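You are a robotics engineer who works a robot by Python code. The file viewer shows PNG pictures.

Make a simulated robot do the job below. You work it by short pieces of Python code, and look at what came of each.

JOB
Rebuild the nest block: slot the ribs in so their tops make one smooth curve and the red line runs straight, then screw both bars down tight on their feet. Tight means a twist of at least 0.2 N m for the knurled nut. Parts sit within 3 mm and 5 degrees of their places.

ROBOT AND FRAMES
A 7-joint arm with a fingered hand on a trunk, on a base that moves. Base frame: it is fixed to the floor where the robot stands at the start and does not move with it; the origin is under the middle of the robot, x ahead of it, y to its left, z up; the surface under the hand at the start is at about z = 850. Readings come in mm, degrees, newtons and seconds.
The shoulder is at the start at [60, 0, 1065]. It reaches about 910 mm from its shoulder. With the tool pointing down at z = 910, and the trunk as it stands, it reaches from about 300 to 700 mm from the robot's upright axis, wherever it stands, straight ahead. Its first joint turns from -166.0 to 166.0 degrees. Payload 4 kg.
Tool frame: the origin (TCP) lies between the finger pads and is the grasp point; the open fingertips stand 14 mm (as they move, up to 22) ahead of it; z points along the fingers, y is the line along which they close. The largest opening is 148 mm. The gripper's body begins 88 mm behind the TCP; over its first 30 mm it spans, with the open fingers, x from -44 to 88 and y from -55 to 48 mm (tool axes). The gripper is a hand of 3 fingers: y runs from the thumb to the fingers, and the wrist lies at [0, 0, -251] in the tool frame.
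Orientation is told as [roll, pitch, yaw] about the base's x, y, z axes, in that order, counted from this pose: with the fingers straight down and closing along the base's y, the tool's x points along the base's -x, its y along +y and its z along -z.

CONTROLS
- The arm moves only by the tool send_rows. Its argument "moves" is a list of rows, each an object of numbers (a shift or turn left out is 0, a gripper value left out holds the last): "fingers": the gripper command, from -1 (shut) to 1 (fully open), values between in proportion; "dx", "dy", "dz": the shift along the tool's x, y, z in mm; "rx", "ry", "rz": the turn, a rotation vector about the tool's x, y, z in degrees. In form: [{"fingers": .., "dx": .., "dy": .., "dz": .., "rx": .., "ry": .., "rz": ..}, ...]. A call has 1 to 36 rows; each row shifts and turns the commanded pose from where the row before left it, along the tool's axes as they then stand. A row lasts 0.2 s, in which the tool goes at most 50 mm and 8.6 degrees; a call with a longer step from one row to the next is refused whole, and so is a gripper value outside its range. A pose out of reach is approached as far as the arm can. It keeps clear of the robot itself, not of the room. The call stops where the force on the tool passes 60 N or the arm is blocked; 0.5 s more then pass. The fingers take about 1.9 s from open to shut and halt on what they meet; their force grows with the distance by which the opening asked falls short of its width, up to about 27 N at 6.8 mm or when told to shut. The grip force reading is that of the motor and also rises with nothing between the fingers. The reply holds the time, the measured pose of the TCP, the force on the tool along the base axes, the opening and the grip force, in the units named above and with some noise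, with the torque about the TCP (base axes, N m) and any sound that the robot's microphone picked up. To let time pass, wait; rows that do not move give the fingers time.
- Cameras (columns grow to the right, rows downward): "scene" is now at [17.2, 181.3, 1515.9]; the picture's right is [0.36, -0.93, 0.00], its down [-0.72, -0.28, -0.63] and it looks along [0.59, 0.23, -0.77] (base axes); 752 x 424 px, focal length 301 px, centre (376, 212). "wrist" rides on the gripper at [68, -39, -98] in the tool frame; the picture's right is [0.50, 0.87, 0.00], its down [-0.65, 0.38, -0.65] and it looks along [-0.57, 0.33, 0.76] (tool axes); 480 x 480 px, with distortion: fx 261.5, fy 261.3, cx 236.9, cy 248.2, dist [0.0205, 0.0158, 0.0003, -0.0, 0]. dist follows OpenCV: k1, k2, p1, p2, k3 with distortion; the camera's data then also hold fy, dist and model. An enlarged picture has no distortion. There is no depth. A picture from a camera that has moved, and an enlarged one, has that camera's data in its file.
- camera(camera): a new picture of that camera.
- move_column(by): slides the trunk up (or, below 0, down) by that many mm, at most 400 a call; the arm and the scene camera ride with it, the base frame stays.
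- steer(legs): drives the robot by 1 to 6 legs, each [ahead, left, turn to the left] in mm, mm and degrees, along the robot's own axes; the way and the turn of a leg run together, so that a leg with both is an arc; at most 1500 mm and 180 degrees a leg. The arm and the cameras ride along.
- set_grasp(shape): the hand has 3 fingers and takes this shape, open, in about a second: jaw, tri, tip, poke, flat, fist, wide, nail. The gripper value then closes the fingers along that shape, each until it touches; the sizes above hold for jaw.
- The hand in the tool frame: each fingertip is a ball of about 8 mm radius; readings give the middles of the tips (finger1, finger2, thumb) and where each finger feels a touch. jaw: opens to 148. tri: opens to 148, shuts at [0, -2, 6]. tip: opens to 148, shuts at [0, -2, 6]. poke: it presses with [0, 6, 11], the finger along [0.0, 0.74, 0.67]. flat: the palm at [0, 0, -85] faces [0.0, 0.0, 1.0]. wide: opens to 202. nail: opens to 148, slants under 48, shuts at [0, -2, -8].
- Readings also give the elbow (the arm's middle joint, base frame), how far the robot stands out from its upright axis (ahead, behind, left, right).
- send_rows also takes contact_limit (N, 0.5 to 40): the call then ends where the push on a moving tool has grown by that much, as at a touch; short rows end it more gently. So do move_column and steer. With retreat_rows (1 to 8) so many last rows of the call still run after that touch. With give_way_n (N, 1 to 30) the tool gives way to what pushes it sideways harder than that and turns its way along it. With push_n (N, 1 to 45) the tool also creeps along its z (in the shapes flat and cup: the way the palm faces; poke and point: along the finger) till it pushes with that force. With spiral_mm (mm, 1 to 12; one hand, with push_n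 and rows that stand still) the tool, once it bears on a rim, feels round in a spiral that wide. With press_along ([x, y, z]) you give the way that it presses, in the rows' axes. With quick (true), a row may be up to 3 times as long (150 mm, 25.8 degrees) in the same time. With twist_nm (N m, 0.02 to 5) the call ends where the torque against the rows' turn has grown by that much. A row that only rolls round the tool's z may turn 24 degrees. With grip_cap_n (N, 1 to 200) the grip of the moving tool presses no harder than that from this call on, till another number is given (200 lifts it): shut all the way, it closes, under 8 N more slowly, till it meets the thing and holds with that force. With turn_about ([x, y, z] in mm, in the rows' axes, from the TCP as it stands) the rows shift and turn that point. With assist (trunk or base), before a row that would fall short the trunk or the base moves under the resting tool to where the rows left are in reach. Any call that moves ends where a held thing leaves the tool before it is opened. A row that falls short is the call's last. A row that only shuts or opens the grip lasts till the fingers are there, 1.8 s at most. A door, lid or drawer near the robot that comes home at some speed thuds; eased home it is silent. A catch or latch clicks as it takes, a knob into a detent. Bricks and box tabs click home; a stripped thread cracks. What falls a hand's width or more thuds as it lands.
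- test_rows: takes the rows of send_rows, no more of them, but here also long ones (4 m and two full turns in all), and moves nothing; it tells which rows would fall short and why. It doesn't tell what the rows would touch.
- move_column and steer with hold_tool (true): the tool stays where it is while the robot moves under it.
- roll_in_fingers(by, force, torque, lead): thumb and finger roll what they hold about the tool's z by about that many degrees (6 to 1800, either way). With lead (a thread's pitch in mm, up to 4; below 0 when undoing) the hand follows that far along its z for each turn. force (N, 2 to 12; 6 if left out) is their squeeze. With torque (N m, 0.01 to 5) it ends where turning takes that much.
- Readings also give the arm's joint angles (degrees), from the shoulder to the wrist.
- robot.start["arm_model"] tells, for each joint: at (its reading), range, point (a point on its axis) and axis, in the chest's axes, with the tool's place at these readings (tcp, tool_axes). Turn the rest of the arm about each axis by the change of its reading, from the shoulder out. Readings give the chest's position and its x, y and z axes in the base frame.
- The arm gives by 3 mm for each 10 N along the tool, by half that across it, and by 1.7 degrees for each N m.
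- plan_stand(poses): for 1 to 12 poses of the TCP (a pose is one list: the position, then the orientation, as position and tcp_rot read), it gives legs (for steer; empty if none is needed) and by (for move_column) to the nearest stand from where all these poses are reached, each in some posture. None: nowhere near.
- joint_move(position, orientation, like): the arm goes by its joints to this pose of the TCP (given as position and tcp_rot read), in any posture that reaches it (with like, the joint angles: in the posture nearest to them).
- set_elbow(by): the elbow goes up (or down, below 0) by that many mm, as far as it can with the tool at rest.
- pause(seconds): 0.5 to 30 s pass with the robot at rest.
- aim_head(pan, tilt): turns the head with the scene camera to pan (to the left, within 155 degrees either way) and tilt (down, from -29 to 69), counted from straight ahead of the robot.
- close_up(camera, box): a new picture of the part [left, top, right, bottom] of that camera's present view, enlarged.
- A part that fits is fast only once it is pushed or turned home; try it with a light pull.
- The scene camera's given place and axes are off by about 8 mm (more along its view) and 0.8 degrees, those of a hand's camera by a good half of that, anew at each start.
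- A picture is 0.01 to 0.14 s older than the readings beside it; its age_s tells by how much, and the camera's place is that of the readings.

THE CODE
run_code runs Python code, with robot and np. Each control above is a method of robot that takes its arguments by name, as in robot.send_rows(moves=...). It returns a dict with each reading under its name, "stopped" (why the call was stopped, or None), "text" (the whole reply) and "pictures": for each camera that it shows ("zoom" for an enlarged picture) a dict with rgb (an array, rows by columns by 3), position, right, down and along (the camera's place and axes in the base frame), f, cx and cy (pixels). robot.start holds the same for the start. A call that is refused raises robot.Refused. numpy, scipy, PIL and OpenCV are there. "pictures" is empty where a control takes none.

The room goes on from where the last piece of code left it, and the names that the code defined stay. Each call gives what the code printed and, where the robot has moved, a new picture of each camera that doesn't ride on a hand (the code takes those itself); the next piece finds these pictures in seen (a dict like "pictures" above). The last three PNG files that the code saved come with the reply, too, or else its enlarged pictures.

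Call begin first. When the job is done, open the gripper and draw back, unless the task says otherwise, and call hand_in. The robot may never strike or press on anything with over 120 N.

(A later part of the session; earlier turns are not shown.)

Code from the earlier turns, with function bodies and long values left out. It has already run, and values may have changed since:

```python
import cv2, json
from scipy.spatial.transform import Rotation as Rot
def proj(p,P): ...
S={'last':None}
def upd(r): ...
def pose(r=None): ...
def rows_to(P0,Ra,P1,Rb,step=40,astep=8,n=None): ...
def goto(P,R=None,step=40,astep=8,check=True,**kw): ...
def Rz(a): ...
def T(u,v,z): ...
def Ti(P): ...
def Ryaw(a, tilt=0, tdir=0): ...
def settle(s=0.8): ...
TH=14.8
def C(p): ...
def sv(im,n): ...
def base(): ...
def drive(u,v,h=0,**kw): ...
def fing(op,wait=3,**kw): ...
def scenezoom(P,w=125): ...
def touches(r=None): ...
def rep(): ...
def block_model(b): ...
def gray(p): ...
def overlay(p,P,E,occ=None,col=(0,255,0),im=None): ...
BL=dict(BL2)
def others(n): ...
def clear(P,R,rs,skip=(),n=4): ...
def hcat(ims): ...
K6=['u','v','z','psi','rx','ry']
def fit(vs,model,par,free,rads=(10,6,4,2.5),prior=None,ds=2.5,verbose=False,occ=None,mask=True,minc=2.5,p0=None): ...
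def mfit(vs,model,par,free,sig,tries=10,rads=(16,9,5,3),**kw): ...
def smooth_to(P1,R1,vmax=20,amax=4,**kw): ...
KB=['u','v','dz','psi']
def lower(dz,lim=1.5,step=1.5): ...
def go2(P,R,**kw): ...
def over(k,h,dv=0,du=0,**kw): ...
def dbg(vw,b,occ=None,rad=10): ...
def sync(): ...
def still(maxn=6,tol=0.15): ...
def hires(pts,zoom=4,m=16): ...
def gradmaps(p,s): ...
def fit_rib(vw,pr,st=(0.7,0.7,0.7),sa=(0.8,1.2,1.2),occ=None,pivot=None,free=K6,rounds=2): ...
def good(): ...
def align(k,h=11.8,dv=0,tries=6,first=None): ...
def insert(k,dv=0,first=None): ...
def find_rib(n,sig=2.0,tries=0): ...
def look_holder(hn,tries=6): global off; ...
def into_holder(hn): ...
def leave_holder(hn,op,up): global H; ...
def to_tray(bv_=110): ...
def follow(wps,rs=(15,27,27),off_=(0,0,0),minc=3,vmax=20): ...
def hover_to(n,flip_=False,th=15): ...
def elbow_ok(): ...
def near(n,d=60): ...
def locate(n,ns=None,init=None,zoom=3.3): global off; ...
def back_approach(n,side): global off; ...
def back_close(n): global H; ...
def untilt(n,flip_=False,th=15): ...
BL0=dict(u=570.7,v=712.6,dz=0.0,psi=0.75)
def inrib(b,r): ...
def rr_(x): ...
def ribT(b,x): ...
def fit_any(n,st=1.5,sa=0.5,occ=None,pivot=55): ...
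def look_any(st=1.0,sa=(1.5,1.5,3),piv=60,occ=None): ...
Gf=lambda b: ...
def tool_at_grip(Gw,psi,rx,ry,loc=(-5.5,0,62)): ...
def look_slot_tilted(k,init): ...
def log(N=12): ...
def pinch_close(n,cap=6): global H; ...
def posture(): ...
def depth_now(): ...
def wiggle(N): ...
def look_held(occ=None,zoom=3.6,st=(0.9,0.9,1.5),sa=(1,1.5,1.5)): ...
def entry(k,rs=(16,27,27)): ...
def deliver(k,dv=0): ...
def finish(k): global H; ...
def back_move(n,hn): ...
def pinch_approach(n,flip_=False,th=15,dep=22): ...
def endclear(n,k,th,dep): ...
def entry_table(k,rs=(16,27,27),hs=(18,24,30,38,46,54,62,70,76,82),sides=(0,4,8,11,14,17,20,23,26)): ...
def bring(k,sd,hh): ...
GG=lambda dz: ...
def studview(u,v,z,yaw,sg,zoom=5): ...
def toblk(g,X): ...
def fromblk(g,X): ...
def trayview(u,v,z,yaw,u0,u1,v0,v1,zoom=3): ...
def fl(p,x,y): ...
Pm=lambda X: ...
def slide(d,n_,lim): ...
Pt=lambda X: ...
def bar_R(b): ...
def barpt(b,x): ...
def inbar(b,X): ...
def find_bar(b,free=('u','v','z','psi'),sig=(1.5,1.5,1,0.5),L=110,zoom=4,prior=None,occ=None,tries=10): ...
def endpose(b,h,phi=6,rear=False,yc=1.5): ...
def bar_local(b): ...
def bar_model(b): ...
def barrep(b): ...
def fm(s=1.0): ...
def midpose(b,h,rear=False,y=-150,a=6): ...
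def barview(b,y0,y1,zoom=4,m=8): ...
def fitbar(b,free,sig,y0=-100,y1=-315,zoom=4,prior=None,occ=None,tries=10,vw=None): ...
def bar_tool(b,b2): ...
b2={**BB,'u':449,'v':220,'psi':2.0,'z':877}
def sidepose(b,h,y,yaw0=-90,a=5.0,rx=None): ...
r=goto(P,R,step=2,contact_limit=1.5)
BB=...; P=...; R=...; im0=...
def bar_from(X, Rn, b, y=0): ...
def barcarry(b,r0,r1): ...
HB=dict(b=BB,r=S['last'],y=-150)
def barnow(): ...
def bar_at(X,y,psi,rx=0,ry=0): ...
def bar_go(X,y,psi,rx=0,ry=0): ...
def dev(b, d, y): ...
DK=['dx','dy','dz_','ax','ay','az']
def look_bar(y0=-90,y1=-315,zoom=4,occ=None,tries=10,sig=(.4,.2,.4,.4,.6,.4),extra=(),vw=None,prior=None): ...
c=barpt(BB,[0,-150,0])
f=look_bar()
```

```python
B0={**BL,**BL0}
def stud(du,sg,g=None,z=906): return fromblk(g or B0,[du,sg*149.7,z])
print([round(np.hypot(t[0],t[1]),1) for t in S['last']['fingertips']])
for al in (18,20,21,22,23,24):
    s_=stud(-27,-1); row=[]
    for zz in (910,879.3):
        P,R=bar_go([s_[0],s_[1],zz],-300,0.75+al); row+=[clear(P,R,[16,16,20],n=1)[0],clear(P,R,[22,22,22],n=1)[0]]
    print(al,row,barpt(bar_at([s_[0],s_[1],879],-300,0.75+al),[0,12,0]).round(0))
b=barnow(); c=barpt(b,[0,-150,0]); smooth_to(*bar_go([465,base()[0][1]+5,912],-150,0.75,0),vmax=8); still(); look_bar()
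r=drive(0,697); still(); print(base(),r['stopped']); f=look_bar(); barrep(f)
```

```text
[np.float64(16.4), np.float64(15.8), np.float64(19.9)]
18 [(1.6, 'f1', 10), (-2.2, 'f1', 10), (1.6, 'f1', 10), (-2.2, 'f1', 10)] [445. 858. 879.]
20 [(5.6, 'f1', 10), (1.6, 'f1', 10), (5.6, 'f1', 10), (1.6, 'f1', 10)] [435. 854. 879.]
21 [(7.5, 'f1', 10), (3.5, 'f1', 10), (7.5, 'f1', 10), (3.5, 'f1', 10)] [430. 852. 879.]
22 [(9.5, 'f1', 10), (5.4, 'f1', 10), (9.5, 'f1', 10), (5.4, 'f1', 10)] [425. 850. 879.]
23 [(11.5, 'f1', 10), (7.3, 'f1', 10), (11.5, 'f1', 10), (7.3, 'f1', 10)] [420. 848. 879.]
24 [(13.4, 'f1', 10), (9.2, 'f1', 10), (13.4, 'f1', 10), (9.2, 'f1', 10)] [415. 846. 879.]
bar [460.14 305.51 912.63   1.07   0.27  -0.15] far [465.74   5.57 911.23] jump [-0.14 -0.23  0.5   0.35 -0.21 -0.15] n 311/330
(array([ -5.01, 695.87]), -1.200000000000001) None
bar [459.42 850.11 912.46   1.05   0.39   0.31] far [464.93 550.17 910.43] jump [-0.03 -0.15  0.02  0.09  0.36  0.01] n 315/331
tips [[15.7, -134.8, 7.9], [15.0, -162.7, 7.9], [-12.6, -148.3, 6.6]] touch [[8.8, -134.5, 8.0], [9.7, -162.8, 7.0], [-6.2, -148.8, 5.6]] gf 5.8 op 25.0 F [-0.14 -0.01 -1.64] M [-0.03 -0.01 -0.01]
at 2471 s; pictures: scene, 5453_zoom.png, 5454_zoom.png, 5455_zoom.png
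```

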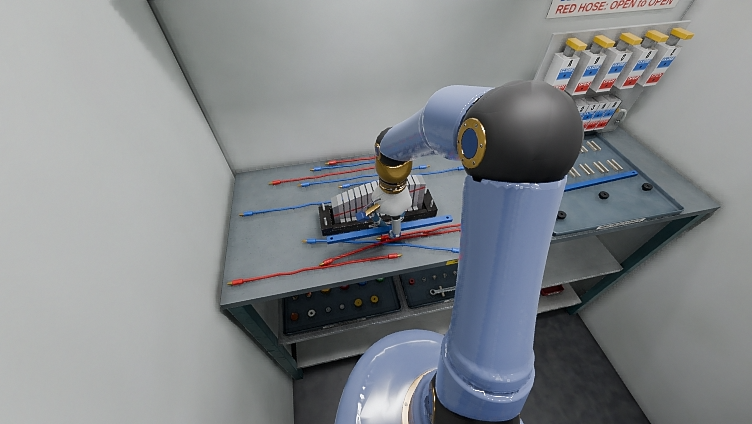

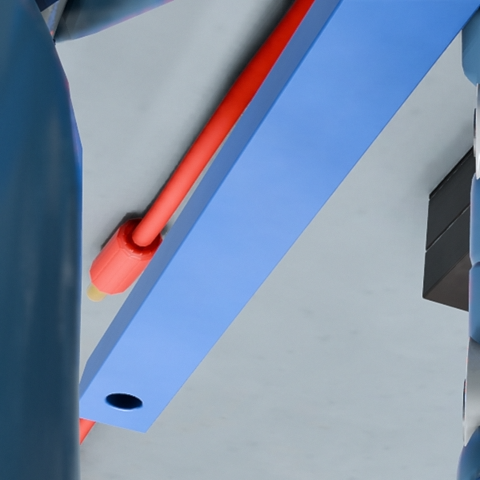

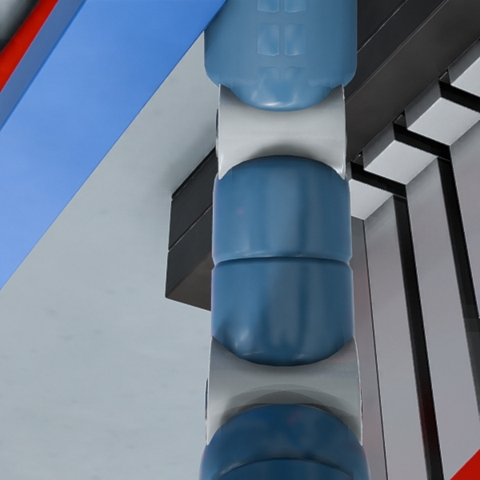

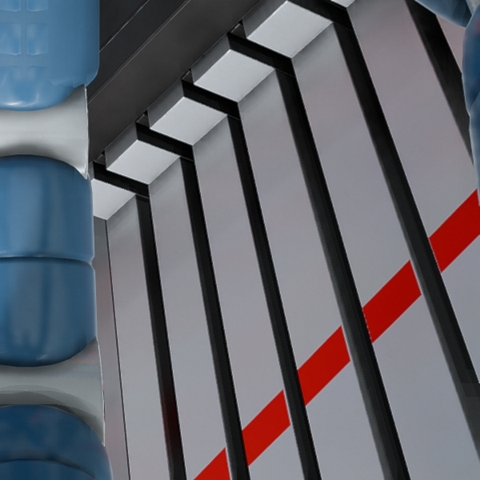

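```python
AL=22.25; s_=stud(-27,-1)
smooth_to(*bar_go([s_[0]-35,s_[1]-3,914],-300,AL),vmax=6,amax=2); still(); look_bar()
smooth_to(*bar_go([s_[0]-17,s_[1]-5,913],-300,AL),vmax=4,amax=2); still()
def look_far(du,sg=-1,zoom=4,y0=-90,y1=-315,yh=-300):
    global GB
    if 'raw' not in S['last']: still()
    b=barnow(); ex=[T(*fromblk(B0,[du+a,sg*c_,z_])) for a in (-16,22) for c_ in (90,166) for z_ in (872,908)]
    vw=hires([T(*barpt(b,[x,y,z])) for x in (-14,14) for y in (y0,y1) for z in (0,12)]+ex,zoom=zoom,m=6)
    f=look_bar(vw=vw); oc=others('x')+bar_model(f)[0]
    g=mfit([vw],block_model,B0,KB,[1,1.2,.5,.1],occ=oc,prior={'dz':1.0,'psi':8},ds=2.5,tries=10,rads=(10,6,4,2.5)); GB=g
    e=barpt(f,[0,yh,0])-stud(du,sg,g); print('blk',np.array([g[k_] for k_ in KB]),'n %d/%d'%(g['n'],g['N']),'| hole-stud',e,'F',Ti(S['last']['mean force']).round(2))
    im=overlay(vw,*block_model(g),occ=oc,col=(255,0,255)); im=overlay(vw,*bar_model(f),im=im)
    for zz in (906,879.3): q=proj(vw,T(*stud(du,sg,g,zz))); cv2.drawMarker(im,(int(q[0]),int(q[1])),(255,0,0),0,9,1)
    q=proj(vw,T(*stud(du,sg,g))); x0=int(np.clip(q[0]-200,0,max(0,im.shape[1]-400))); y0_=int(np.clip(q[1]-150,0,max(0,im.shape[0]-330)))
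    S['im']=im[::-1,::-1]; S['crop']=cv2.resize(im[y0_:y0_+330,x0:x0+400][::-1,::-1],None,fx=2,fy=2,interpolation=cv2.INTER_CUBIC); return e
e=look_far(-27); z=scenezoom(T(*s_),w=125); sv(S['crop'],'a'); sv(z['rgb'],'b')
```

```text
bar [397.58 837.41 913.95  22.28  -0.22  -0.22] far [511.34 559.82 915.09] jump [ 0.09 -0.11 -0.17  0.05 -0.13  0.03] n 304/317
bar [415.16 834.4  912.37  22.34   0.21   0.22] far [529.19 556.92 911.27] jump [-0.04 -0.05  0.06  0.07  0.23  0.03] n 322/333
blk [569.97 712.58   0.79   0.79] n 125/164 | hole-stud [-15.86  -5.6    4.48] F [-0.16  0.29 -1.84]
at 2479 s; pictures: scene, a.png, b.png
```

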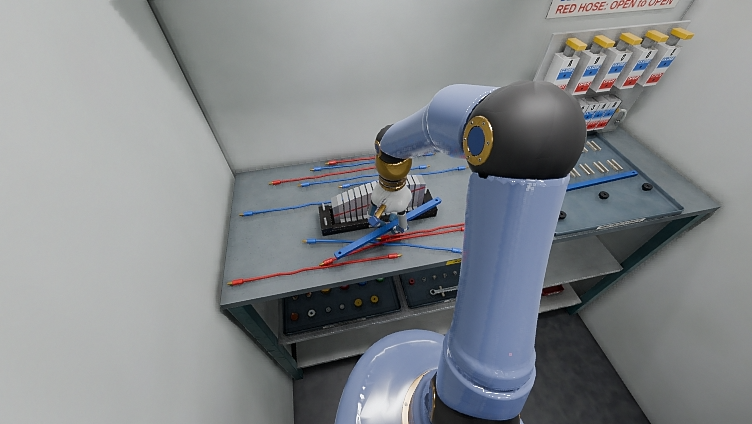

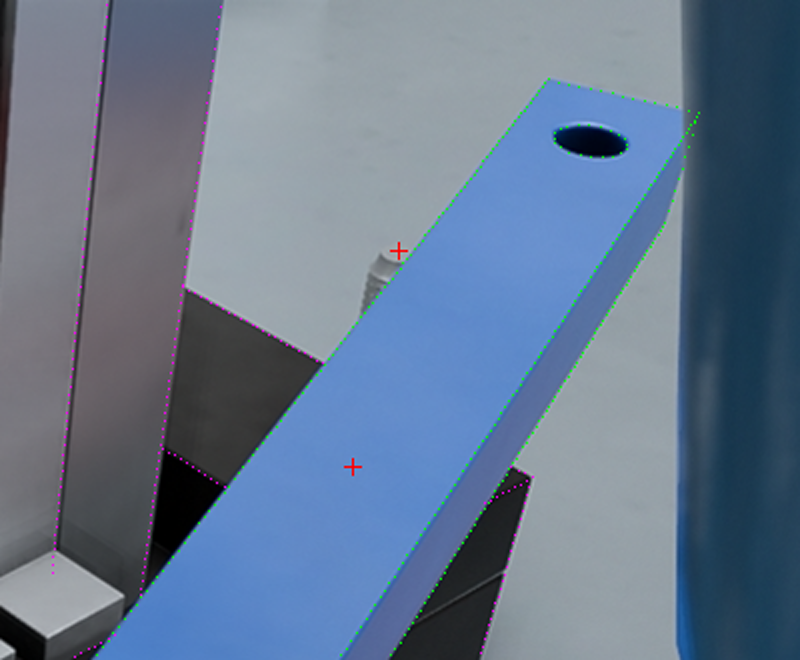

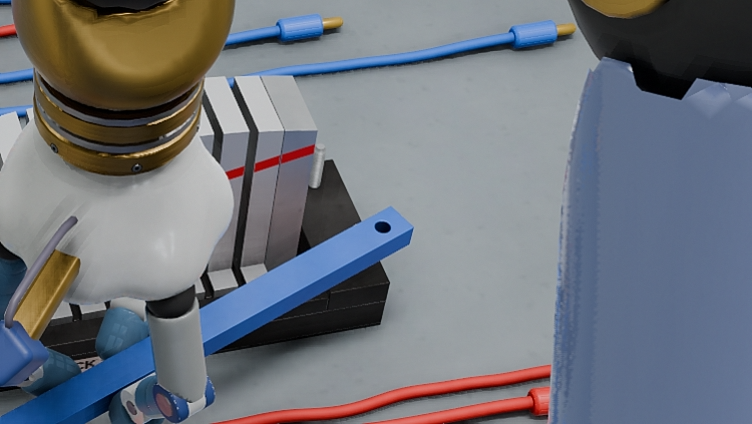

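```python
def over_far(du,h,al,dx=0,dy=0,sg=-1,yh=-300,rx=0,**kw):
    s_=stud(du,sg,GB); return smooth_to(*bar_go([s_[0]+dx,s_[1]+dy,s_[2]+h],yh,al,rx),**{'vmax':3,'amax':1,**kw})
over_far(-27,5,AL); e=look_far(-27)
for i in range(4):
    if np.hypot(e[0],e[1])<0.7 and 1.5<e[2]<6: break
    over_far(-27,4,AL); e=look_far(-27)
def scene_check(du,sg=-1,yh=-300):
    z=scenezoom(T(*stud(du,sg)),w=125); gray(z); b=HB['b']; oc=others('x')+bar_model(b)[0]
    g=mfit([z],block_model,{**B0,'u':B0['u']-12,'v':B0['v']-3},['u','v'],[3,3],occ=oc,ds=2.5,tries=24,rads=(20,10,5,2.5),mask=False)
    o=np.array([g['u']-GB['u'],g['v']-GB['v'],-GB['dz']]); b1={**b,'u':b['u']+o[0],'v':b['v']+o[1],'z':b['z']+o[2]}
    oc=[V+T(*o) for V in others('x')]+bar_model(b1)[0]; g=fit([z],block_model,g,['u','v'],occ=oc,rads=(5,3,2),mask=False)
    def mdl(p):
        P,E=bar_model(p); V=P[0]; c=T(*barpt(p,[0,yh,6])); return P,[(a,i,j) for a,i,j in E if max(np.linalg.norm(V[i]-c),np.linalg.norm(V[j]-c))<90]
    f=mfit([z],mdl,b1,['u','v'],[1.5,1.5],ds=2,tries=10,rads=(10,6,3,2),mask=False,occ=oc[:-1])
    e=barpt(f,[0,yh,0])-stud(du,sg,g); print('scene: blk',round(g['u'],1),round(g['v'],1),'n %d/%d'%(g['n'],g['N']),'bar n %d/%d'%(f['n'],f['N']),'hole-stud',e)
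    im=overlay(z,*block_model(g),occ=oc,col=(255,0,255)); im=overlay(z,*mdl(f),im=im); q=proj(z,T(*stud(du,sg,g))); x0=int(np.clip(q[0]-200,0,352)); y0=int(np.clip(q[1]-130,0,164))
    S['sc']=cv2.resize(im[y0:y0+260,x0:x0+400],None,fx=2,fy=2,interpolation=cv2.INTER_CUBIC); return e
es=scene_check(-27); sv(S['crop'],'a'); sv(S['sc'],'b')
```

```text
bar [431.22 840.89 914.    22.26   0.3    0.  ] far [544.84 563.25 912.45] jump [ 0.02 -0.05 -0.03  0.01 -0.17 -0.  ] n 331/337
blk [570.87 712.49   0.45   0.67] n 117/151 | hole-stud [-0.78  0.76  6.  ] F [-0.25 -0.16 -1.74]
bar [431.66 838.28 910.23  22.3   -0.44  -0.1 ] far [545.5  560.73 912.54] jump [ 0.01 -0.03 -0.03  0.01  0.01  0.  ] n 330/338
blk [569.21 712.18   2.54   0.73] n 121/156 | hole-stud [ 1.37 -1.42  3.99] F [-0.35 -0.24 -1.63]
bar [431.13 839.93 910.32  22.27   0.38  -0.07] far [544.84 562.32 908.35] jump [ 0.01 -0.03 -0.02  0.01 -0.01 -0.  ] n 328/338
blk [570.99 710.9   -1.44   0.62] n 113/146 | hole-stud [-0.75  1.4   3.79] F [ 0.18  0.09 -1.74]
bar [431.66 840.4  909.69  22.28  -0.08   0.3 ] far [545.38 562.79 910.09] jump [-0.   -0.01  0.01  0.    0.02  0.01] n 327/338
blk [570.24 712.12  -0.37   0.77] n 124/150 | hole-stud [0.13 0.72 4.46] F [ 0.14 -0.2  -1.25]
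bar [430.68 839.1  909.74  22.29   0.08  -0.34] far [544.48 561.52 909.3 ] jump [-0.01 -0.03  0.01  0.02 -0.01  0.01] n 328/339
blk [569.01 712.87   0.78   0.67] n 114/153 | hole-stud [ 0.72 -1.35  2.53] F [-0.26 -0.09 -2.24]
scene: blk 563.6 708.2 n 127/158 bar n 98/104 hole-stud [5.8  1.78 2.53]
at 2490 s; pictures: scene, a.png, b.png
```

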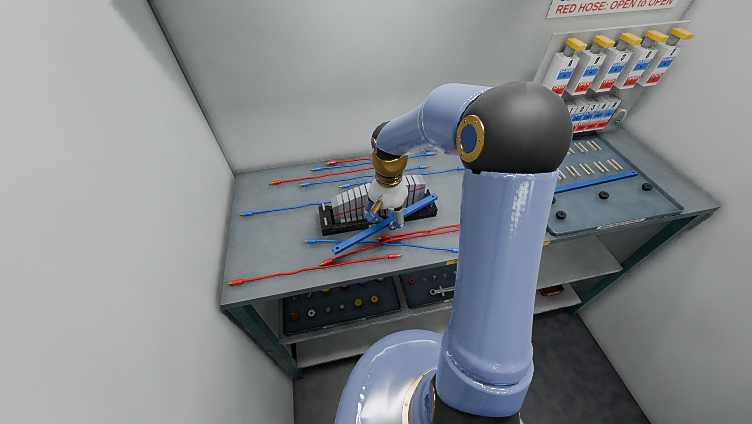

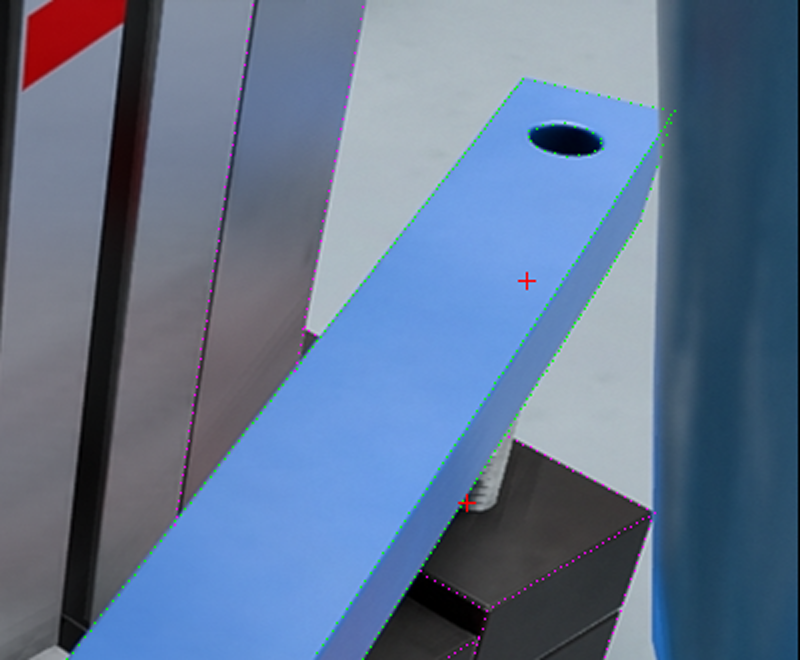

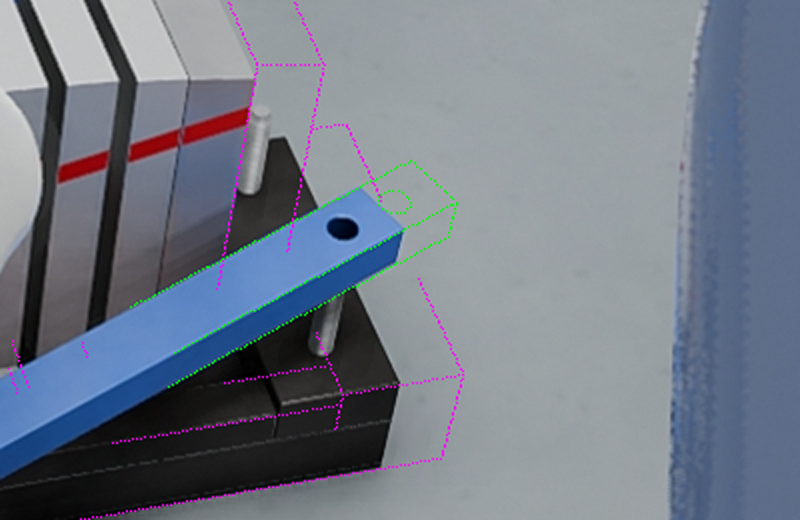

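```python
P,R=pose(); goto(P+T(-e[0]*0.6,-e[1]*0.7,0),R,step=1); settle(0.6)
st=lower(e[2]+6,lim=1.0,step=0.8); still(); e=look_far(-27); print(HB['b']['rx']); z=scenezoom(T(*s_),w=125); sv(S['crop'],'a'); sv(cv2.resize(z['rgb'][110:330,220:520],None,fx=2.5,fy=2.5,interpolation=cv2.INTER_CUBIC),'b')
```

```text
lowered 7.8 stop None F [-0.14 -0.05 -1.45]
bar [431.68 839.67 898.59  22.4   -0.93  -0.22] far [545.99 562.34 903.44] jump [ 0.18  0.19 -0.58 -0.92  0.22  0.08] n 221/309
blk [570.52 711.99   1.26   0.72] n 94/135 | hole-stud [ 0.58  0.39 -3.82] F [-0.2   0.05 -1.23]
-0.9252660729350951
at 2495 s; pictures: scene, a.png, b.png
```

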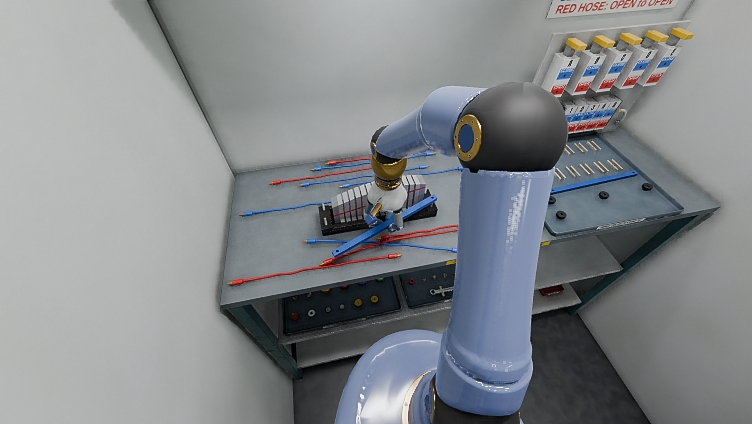

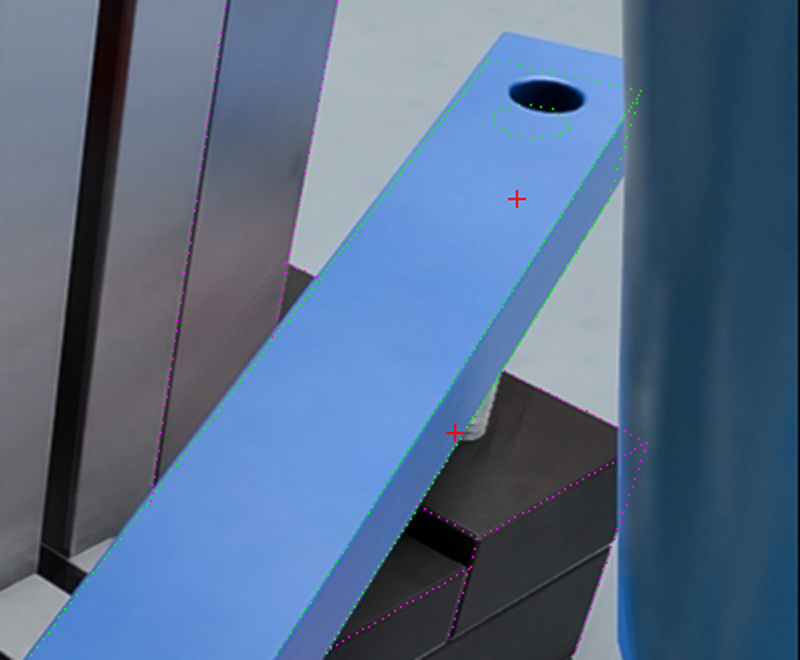

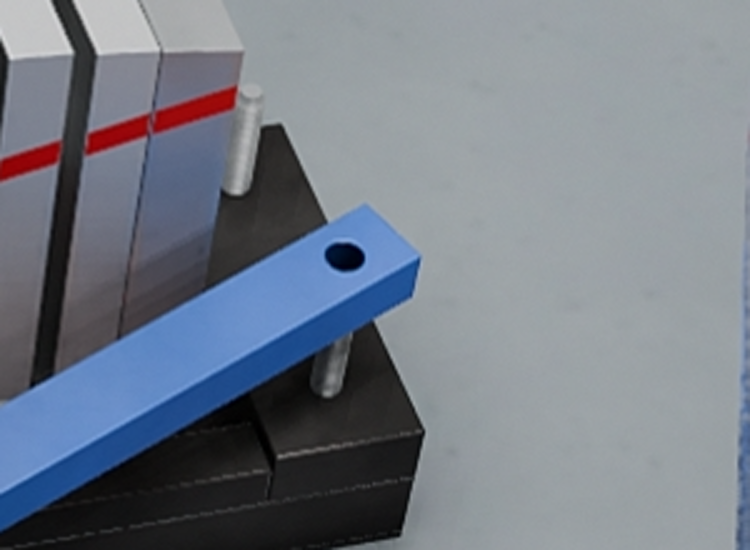

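```python
def along(d,lat=0,n_=3,lim=2.0):
    b=HB['b']; v_=Rz(b['psi'])@np.array([lat,-d,0.]); P,R=pose(); dd=R.T@T(*v_)/n_
    r=upd(robot.send_rows(moves=[dict(dx=float(dd[0]),dy=float(dd[1]),dz=float(dd[2]))]*n_,contact_limit=lim)); st=r['stopped']; still(); print('moved',(Rz(-b['psi'])@Ti(pose()[0]-P)).round(2),st)
_lb=look_bar
def look_bar(*a,**k):
    k.setdefault('tries',22); k.setdefault('sig',(.3,.1,.3,1.0,.4,.6)); return _lb(*a,**k)
along(1.3); e=look_far(-27); z=scenezoom(T(*s_),w=125); sv(S['crop'],'a'); sv(cv2.resize(z['rgb'][110:330,220:520],None,fx=2.5,fy=2.5,interpolation=cv2.INTER_CUBIC),'b')
```

```text
moved [-0.29 -0.3  -1.16] None
bar [431.71 839.23 896.13  22.29  -1.61  -0.34] far [545.47 561.77 904.59] jump [-0.15 -0.01  0.5  -0.66 -0.11 -0.13] n 315/328
blk [570.88 711.76  -0.71   0.79] n 108/139 | hole-stud [-0.47  0.07 -0.7 ] F [ 0.11 -0.27 -1.24]
at 2496 s; pictures: scene, a.png, b.png
```

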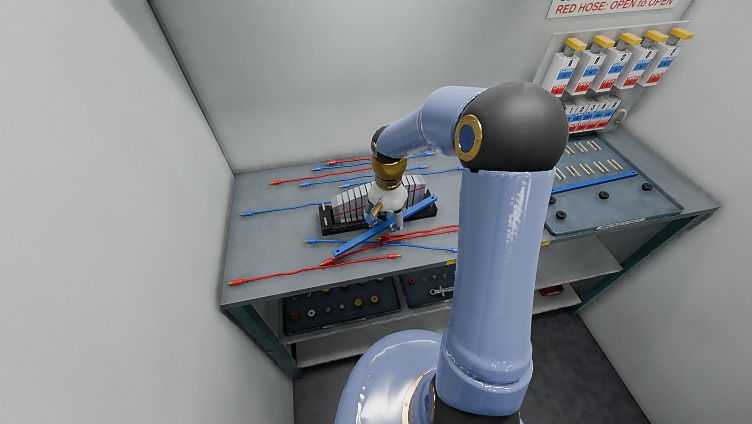

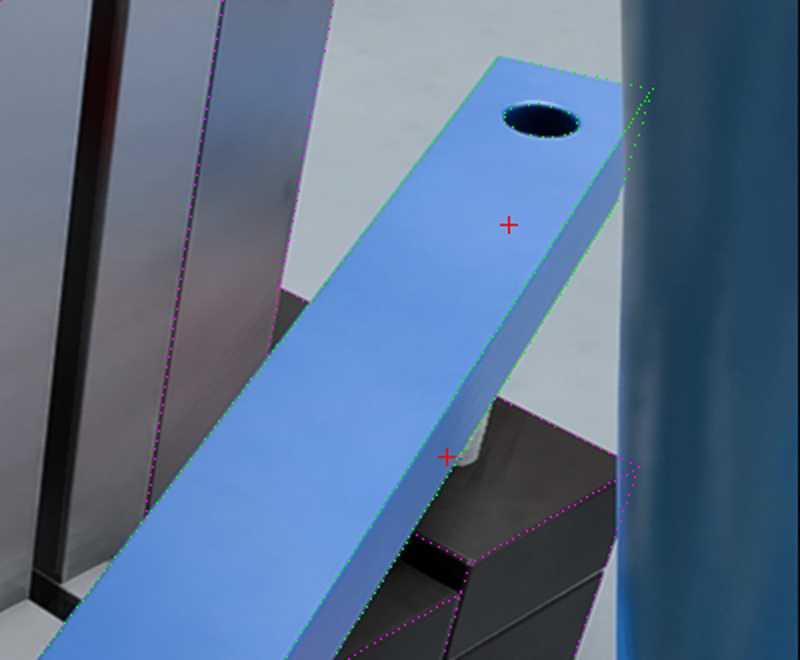

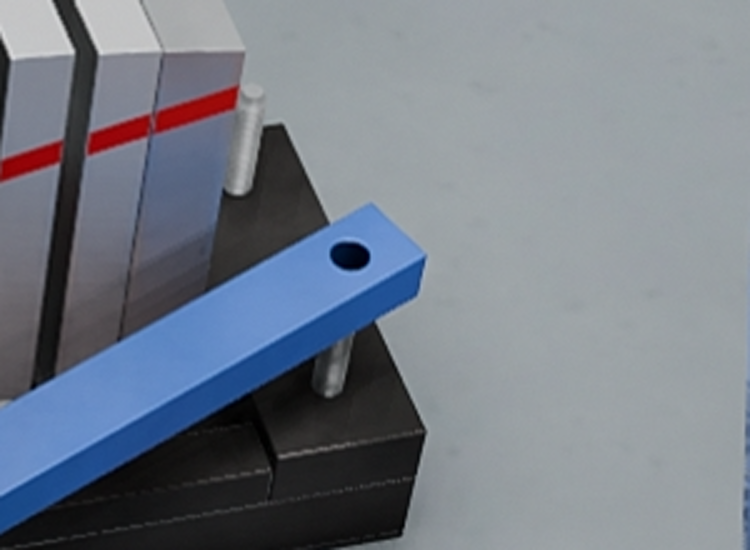

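```python
def pitch(da,y=None,n_=4):
    b=barnow(); y=HB['y'] if y is None else y; b2=bar_at(barpt(b,[0,y,0]),y,b['psi'],b['rx']+da,b['ry']); P,R=bar_tool(b,b2); goto(P,R,step=2,astep=abs(da)/n_+1e-3)
def wiggle(a=0.8,l=1.5,down=0,n_=12,turns=2):
    b=HB['b']; P,R=pose(); t=np.linspace(0,2*np.pi*turns,n_*turns+1); amp=np.sin(np.linspace(0,np.pi,len(t)))**0.5
    X=np.stack([l*amp*np.sin(t),a*amp*np.cos(t),-down*t/t[-1]],1); X[0]=0; X[-1,:2]=0
    D=np.diff(X,axis=0)@Rz(b['psi']+TH).T@R
    r=upd(robot.send_rows(moves=[dict(dx=float(d[0]),dy=float(d[1]),dz=float(d[2])) for d in D],contact_limit=4)); print('wiggle',r['stopped']); still()
pitch(3); still(); e=look_far(-27)
if e[2]>-3: wiggle(); e=look_far(-27)
barrep(HB['b']); z=scenezoom(T(*s_),w=125); sv(S['crop'],'a'); sv(cv2.resize(z['rgb'][110:330,220:520],None,fx=2.5,fy=2.5,interpolation=cv2.INTER_CUBIC),'b')
```

```text
bar [430.96 839.77 908.51  22.09   2.79   0.18] far [543.66 562.13 893.89] jump [-0.03  0.18  0.02  1.62  0.06 -0.04] n 314/335
blk [568.86 712.37   0.74   0.67] n 108/152 | hole-stud [  0.04  -0.24 -12.85] F [ 0.3   0.19 -1.48]
tips [[15.6, -134.8, 8.1], [15.4, -162.6, 7.1], [-12.6, -148.4, 6.8]] touch [[9.0, -135.3, 7.8], [8.6, -163.2, 7.4], [-6.9, -149.0, 7.0]] gf 6.7 op 25.1 F [ 0.3   0.19 -1.48] M [0.03 0.01 0.02]
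at 2499 s; pictures: scene, a.png, b.png
```

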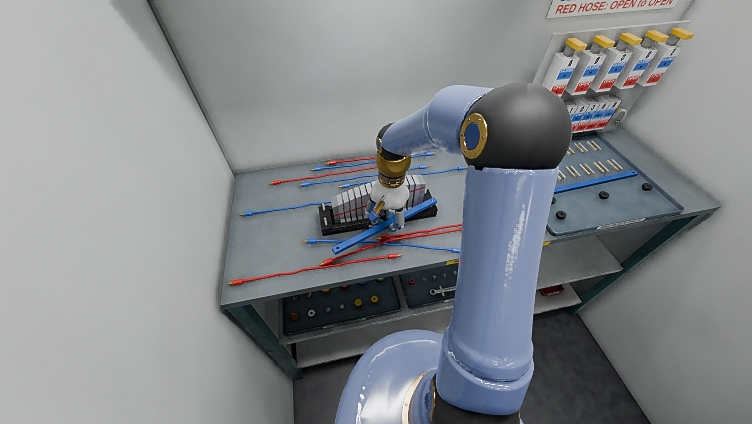

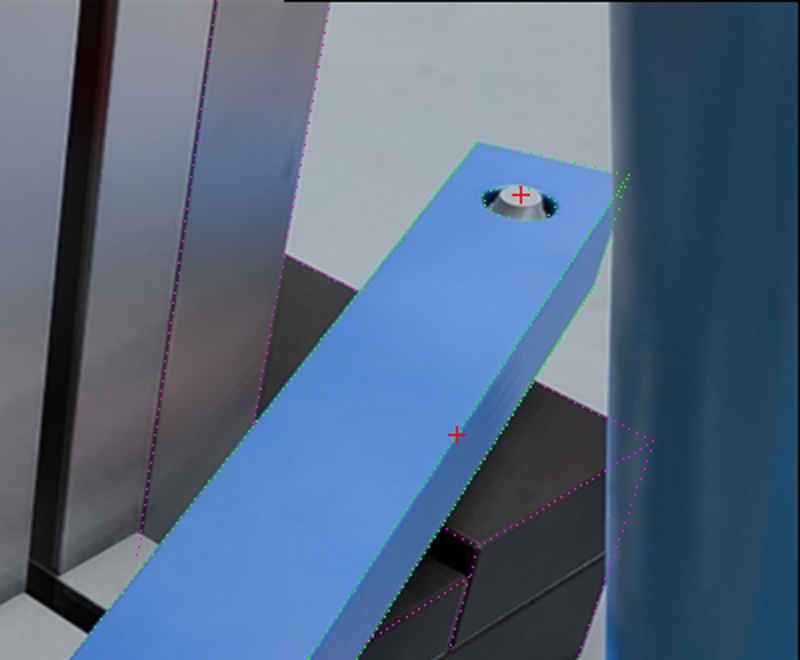

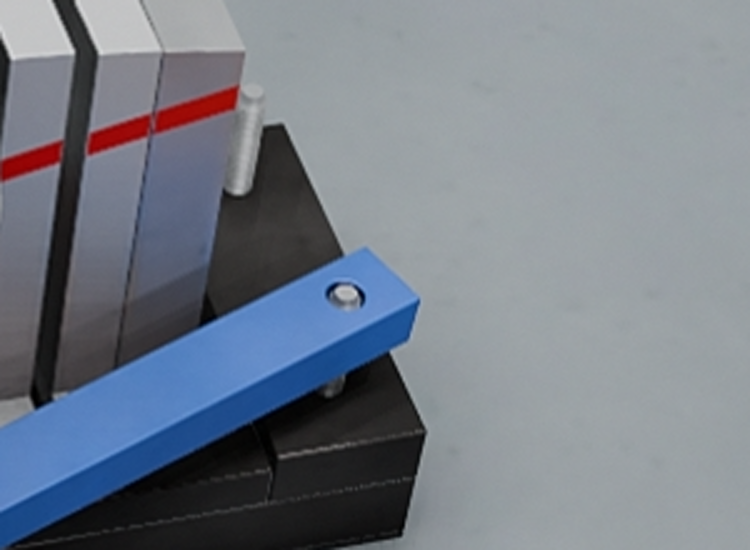

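```python
st=lower(15,lim=1.0,step=1.0); still(); e=look_far(-27)
b=HB['b']; X=barpt(b,[0,-300,0]); smooth_to(*bar_go([X[0],X[1],879.5+GB['dz']],-300,AL-0.5,0),vmax=1.5,amax=0.6); still(); e=look_far(-27); barrep(HB['b'])
z=scenezoom(T(470,800,865),w=125); sv(S['crop'],'a'); sv(z['rgb'],'b')
```

```text
lowered 16.2 stop None F [-0.   -0.05 -1.79]
bar [431.82 840.03 891.67  22.27   2.28   0.16] far [545.42 562.63 879.72] jump [-0.01  0.19  0.04 -0.64  0.14  0.05] n 311/338
blk [570.59 712.43  -0.36   0.64] n 116/158 | hole-stud [  0.15   0.2  -25.92] F [-0.23 -0.08 -1.54]
bar [433.97 840.15 878.08  21.75  -0.45  -0.43] far [545.14 561.51 880.41] jump [ 0.11  0.26 -0.43 -0.65 -0.51  0.38] n 318/351
blk [569.8  712.73   0.78   0.49] n 105/156 | hole-stud [  1.05  -1.29 -26.37] F [ 0.96 -1.53 -1.64]
tips [[15.6, -135.4, 8.7], [14.8, -163.7, 9.1], [-12.7, -148.7, 7.3]] touch [[9.5, -135.0, 8.7], [8.8, -163.0, 8.3], [-6.1, -149.8, 8.0]] gf 6.2 op 25.5 F [ 0.96 -1.53 -1.64] M [-0.02 -0.01  0.02]
at 2506 s; pictures: scene, a.png, b.png
```

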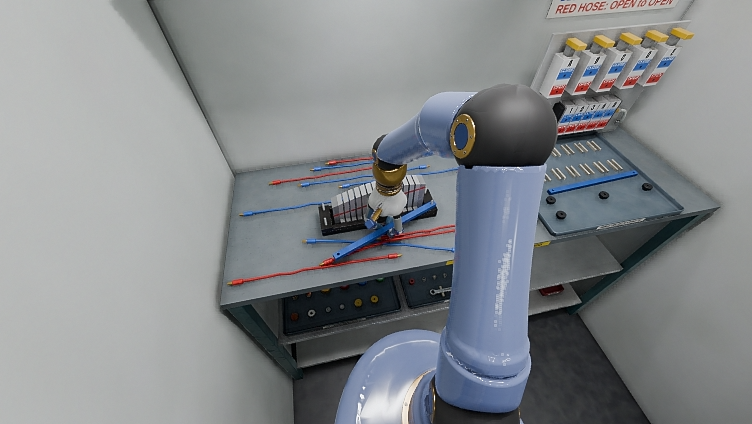

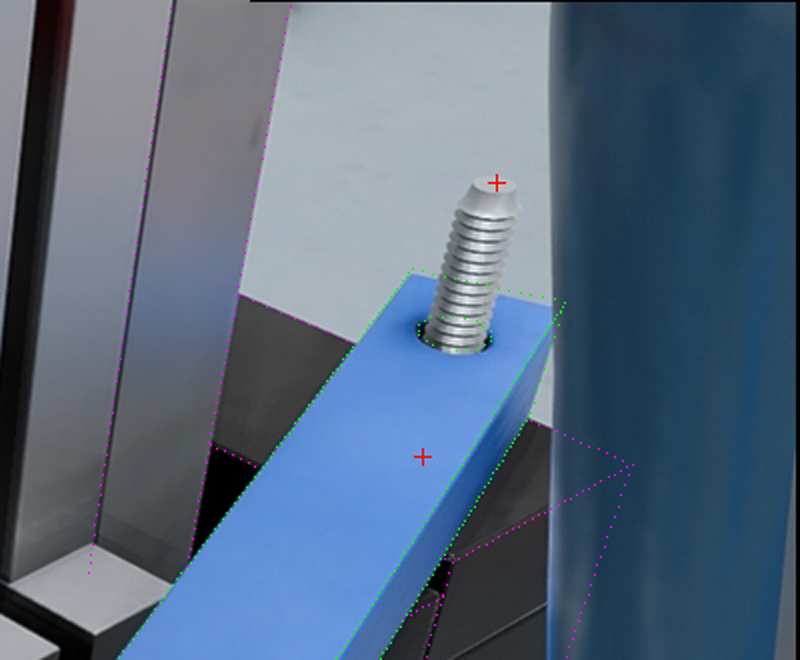

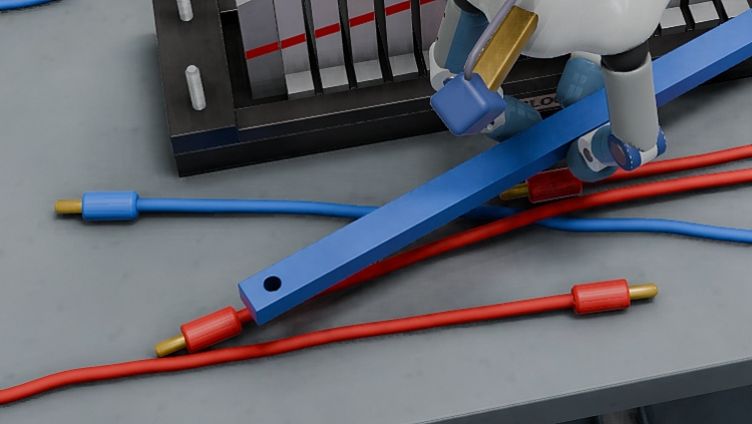

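```python
def droop(da,yf=-284):
    b=barnow(); X=barpt(b,[0,yf,0]); P,R=bar_tool(b,bar_at(X,yf,b['psi'],b['rx']+da,b['ry'])); r=goto(P,R,step=0.8,astep=0.3,contact_limit=2.5); r=settle(1.0); F=Ti(r['mean force']); still()
    print('rx',round(barnow()['rx'],2),'F',F.round(2),'M',Ti(r['torque']).round(2),touches()); return F
along(0.5)
for i in range(6):
    F=droop(-1.0 if i<3 else -0.7)
    if F[2]>-0.5: break
e=look_far(-27); barrep(HB['b']); z=scenezoom(T(470,800,865),w=125); sv(S['crop'],'a'); sv(z['rgb'],'b')
```

```text
moved [-0.2  -0.28  0.04] None
rx -1.17 F [ 0.33 -0.55 -1.56] M [-0.   -0.05  0.01] [[493.5, 715.9, 886.7], [502.5, 694.7, 887.0], [483.0, 698.9, 884.5]]
rx -2.37 F [ 0.64 -1.31 -1.36] M [-0.02 -0.01  0.03] [[492.8, 715.6, 882.6], [500.6, 694.8, 883.7], [481.6, 698.8, 880.6]]
rx -3.48 F [ 0.84 -1.63 -1.06] M [-0.01 -0.02  0.02] [[495.0, 716.6, 880.8], [502.6, 696.2, 880.2], [483.8, 700.6, 879.1]]
rx -4.21 F [ 0.08 -0.64 -1.3 ] M [ 0.01 -0.02  0.  ] [[494.6, 714.3, 879.0], [502.8, 696.1, 878.8], [483.7, 698.5, 876.7]]
rx -4.98 F [ 0.56 -1.94 -1.13] M [-0.04 -0.01 -0.01] [[494.4, 714.4, 878.2], [501.8, 694.9, 878.3], [483.6, 698.2, 876.8]]
rx -5.6 F [ 0.04 -0.96  0.26] M [-0.02  0.01  0.  ] [[494.2, 715.4, 876.4], [502.3, 696.7, 878.1], [484.1, 700.3, 874.9]]
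bar [437.22 840.18 853.32  21.24  -5.43  -1.63] far [545.41 561.81 881.68] jump [ 0.36  0.23 -0.32  0.16 -0.85 -0.78] n 307/333
blk [571.26 711.62  -0.49   0.52] n 99/141 | hole-stud [ -0.21   0.13 -23.82] F [ 0.15 -0.7   0.66]
tips [[14.2, -138.8, 9.6], [15.1, -158.6, 10.1], [-13.1, -149.3, 6.5]] touch [[8.2, -138.5, 9.8], [8.9, -158.9, 9.6], [-6.8, -148.8, 7.7]] gf 6.0 op 23.4 F [ 0.15 -0.7   0.66] M [-0.04  0.03 -0.01]
at 2524 s; pictures: scene, a.png, b.png
```

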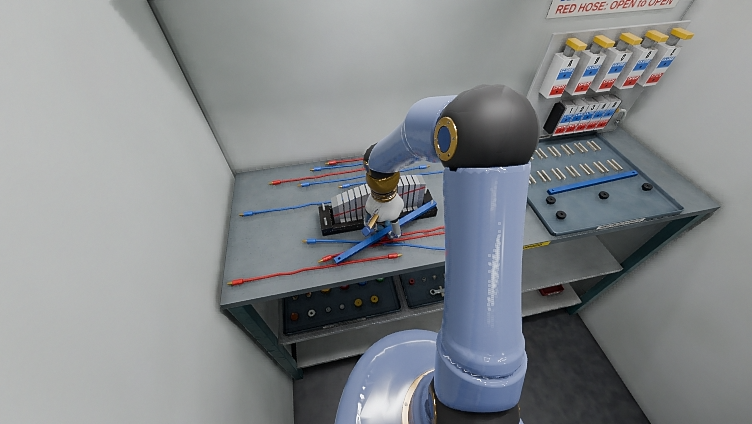

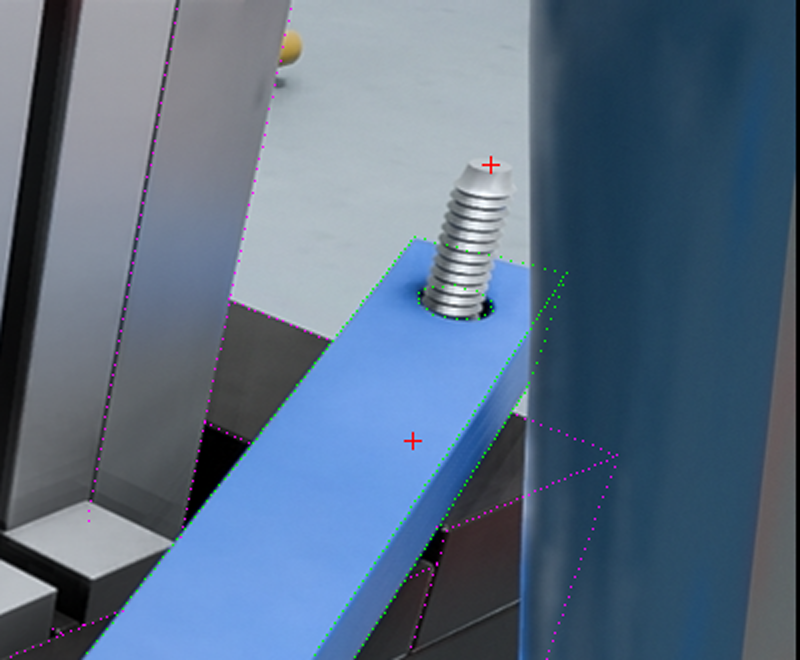

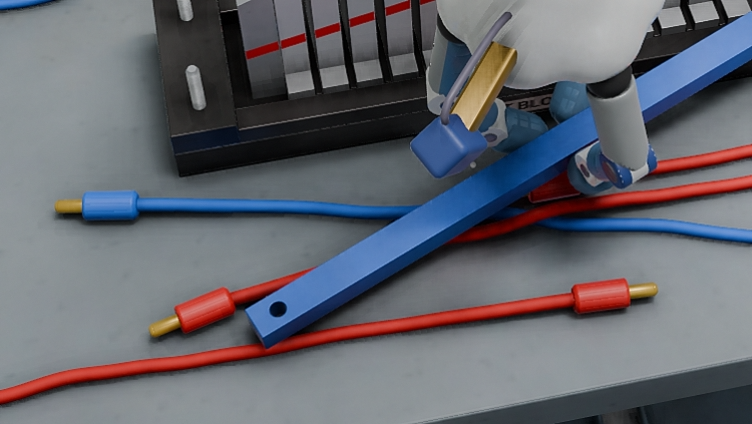

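```python
BF=HB['b']; P,R=pose(); goto(P+[0,0,0.5],R); fing(32,4); still(); rep()
P,R=pose(); r=goto(P+T(-1,0,24),R,step=3,contact_limit=1.5); still()
if r['stopped']: raise RuntimeError('touch')
BF=fitbar({**BF,'ry':0},K6[:5],(1,.5,.7,.3,.2),y0=-90,y1=-315,prior={'v':1,'z':0.3},tries=12,occ=others('x'))
P,R=sidepose(BF,32,-72,a=5.3); print(clear(P,R,[24]*3,n=2)); go2(P,R,vmax=10); still()
BF=fitbar(BF,K6[:5],(1,1,.7,.3,.2),y0=14,y1=-250,zoom=3,prior={'z':0.3},tries=12,occ=others('x')); barrep(BF); sv(S['im'],'a')
```

```text
31.8 gf 0.1 F [-0.1 -0.4 -0.1] tips [[501.4, 727.5, 873.2], [515.3, 689.9, 876.2], [475.3, 695.9, 873.9]] touch [None, None, None]
{'u': 436.53, 'v': 839.01, 'z': 854.94, 'psi': 21.37, 'rx': -5.09, 'ry': 0.0, 'med': 0.36, 'n': 326.0, 'N': 378.0, 'sc': 80.33}
[(26.1, 'table', 2), (31.9, 'b6', 10)]
{'u': 435.72, 'v': 839.56, 'z': 855.29, 'psi': 21.44, 'rx': -4.93, 'ry': 0.0, 'med': 0.24, 'n': 383.0, 'N': 430.0, 'sc': 104.57}
tips [[18.2, -52.9, 31.8], [17.1, -93.0, 31.2], [-17.8, -72.4, 31.6]] touch [None, None, None] gf 0.0 op 31.8 F [-0.19 -0.08 -0.1 ] M [ 0.02 -0.01  0.  ]
at 2533 s; pictures: scene, a.png
```

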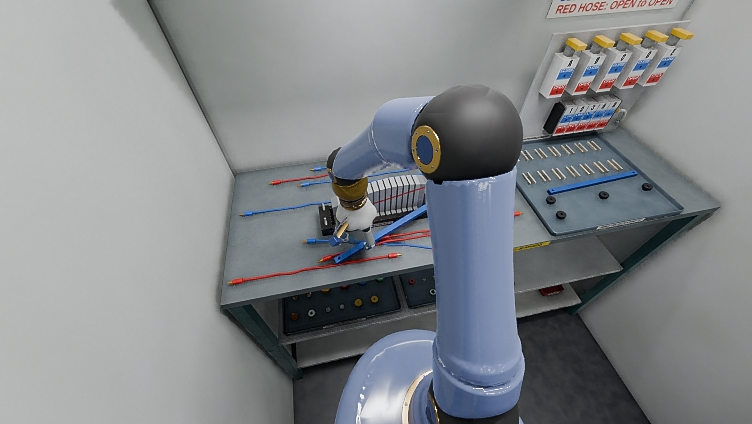

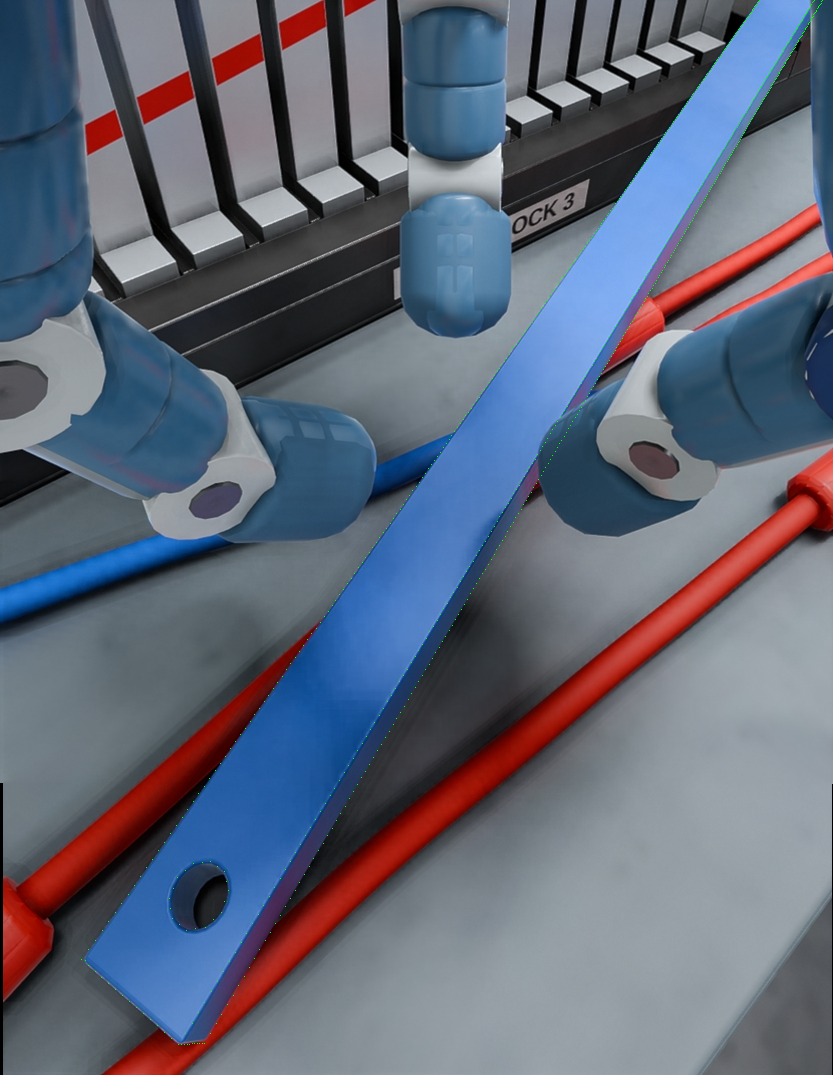

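```python
go2(*sidepose(BF,22,-62,a=5.3),vmax=6); still(); barrep(BF)
P,R=sidepose(BF,6.5,-62,a=5.3); r=goto(P,R,step=2,contact_limit=1.5); still(); barrep(BF)
if r['stopped'] or S['last'].get('touch') and any(S['last']['touch']): raise RuntimeError('touch')
fing(26,2,grip_cap_n=6); fing(8,6,grip_cap_n=6); settle(1); still()
BF=fitbar(BF,K6[:5],(2,1,.7,.4,.2),y0=14,y1=-250,zoom=3,prior={'z':0.5},tries=14,occ=others('x')); barrep(BF)
HB=dict(b=BF,r=S['last'],y=-62)
def swing(psi,rx,ry=0,n_=None,lim=3,step=2.0,yf=-300):
    # turn the held bar about its far hole, along the arc
    b=barnow(); X=barpt(b,[0,yf,0]); P,R=pose(); L=abs(yf-HB['y'])
    n_=n_ or max(2,int(np.ceil(L*np.radians(np.hypot(psi-b['psi'],rx-b['rx']))/step))); rows=[]; Pp,Rp=P,R
    for t in np.linspace(0,1,n_+1)[1:]:
        P1,R1=bar_tool(b,bar_at(X,yf,b['psi']+(psi-b['psi'])*t,b['rx']+(rx-b['rx'])*t,b['ry']+(ry-b['ry'])*t)); rows+=rows_to(Pp,Rp,P1,R1,n=1); Pp,Rp=P1,R1
    for i in range(0,len(rows),36):
        r=upd(robot.send_rows(moves=rows[i:i+36],contact_limit=lim))
        if r['stopped']: print('STOPPED',r['stopped']); break
    st=r['stopped']; r=settle(0.8); still(); b=barnow(); print('swing to',round(b['psi'],2),round(b['rx'],2),'F(bar)',(Rz(-b['psi'])@Ti(r['mean force'])).round(2),'gf',r['gripper_force']); return st
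swing(BF['psi'],0.3); f=look_bar(y0=14,y1=-250,zoom=3,occ=others('x')); barrep(f)
X=barpt(f,[0,-300,0])
for al in (11,12,13,14,15):
    print(al,[clear(*bar_go(X,-300,al,rx),rs,n=1)[0] for rx in (0,-5) for rs in ([16,16,20],[24,24,24])],barpt(bar_at(X,-300,al,-5),[0,-9,0]).round(0))
```

```text
tips [[17.5, -42.9, 21.9], [16.3, -83.0, 21.3], [-18.5, -62.4, 21.9]] touch [None, None, None] gf 0.1 op 31.8 F [-0.28  0.06  0.  ] M [0.01 0.02 0.02]
tips [[17.8, -40.7, 8.3], [16.6, -80.8, 7.7], [-18.3, -60.3, 8.3]] touch [None, None, None] gf 0.0 op 31.8 F [ 0.08 -0.08  0.21] M [-0.04  0.03 -0.01]
{'u': 434.06, 'v': 838.83, 'z': 855.53, 'psi': 21.68, 'rx': -4.96, 'ry': 0.0, 'med': 0.28, 'n': 310.0, 'N': 359.0, 'sc': 92.62}
tips [[14.7, -49.0, 9.5], [16.1, -72.2, 8.8], [-11.6, -59.4, 8.4]] touch [[8.5, -48.2, 8.8], [8.8, -72.1, 9.0], [-6.5, -60.0, 7.9]] gf 5.9 op 23.5 F [ 0.45 -0.15  0.01] M [-0.01 -0.03 -0.01]
swing to 21.7 0.28 F(bar) [ 0.22  0.11 -0.82] gf 6.4
bar [433.92 838.88 882.89  21.92   0.48  -0.66] far [545.91 560.58 880.37] jump [-0.6   0.14 -0.51  0.2  -0.52  0.21] n 334/377
tips [[15.9, -48.7, 9.2], [15.5, -72.8, 10.2], [-12.3, -60.2, 8.2]] touch [[9.1, -48.6, 9.9], [9.2, -71.7, 10.5], [-6.8, -61.1, 8.4]] gf 5.6 op 21.9 F [ 0.19  0.45 -1.18] M [ 0.02 -0.01 -0.01]
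11 [(0.0, 'b1', 10), (-4.1, 'b6', 10), (0.6, 'table', 2), (-3.2, 'b6', 10)] [491. 845. 855.]
12 [(3.5, 'b1', 10), (-0.6, 'b6', 10), (0.6, 'table', 2), (-0.0, 'table', 2)] [486. 844. 855.]
13 [(7.0, 'b1', 10), (2.8, 'b6', 10), (0.6, 'table', 2), (-0.0, 'table', 2)] [481. 843. 855.]
14 [(10.5, 'b1', 10), (6.2, 'b6', 10), (0.6, 'table', 2), (-0.0, 'table', 2)] [476. 842. 855.]
15 [(14.0, 'b1', 10), (9.6, 'b6', 10), (0.6, 'table', 2), (-0.0, 'table', 2)] [471. 841. 855.]
at 2546 s; pictures: scene, 5727_zoom.png, 5728_zoom.png, 5729_zoom.png
```

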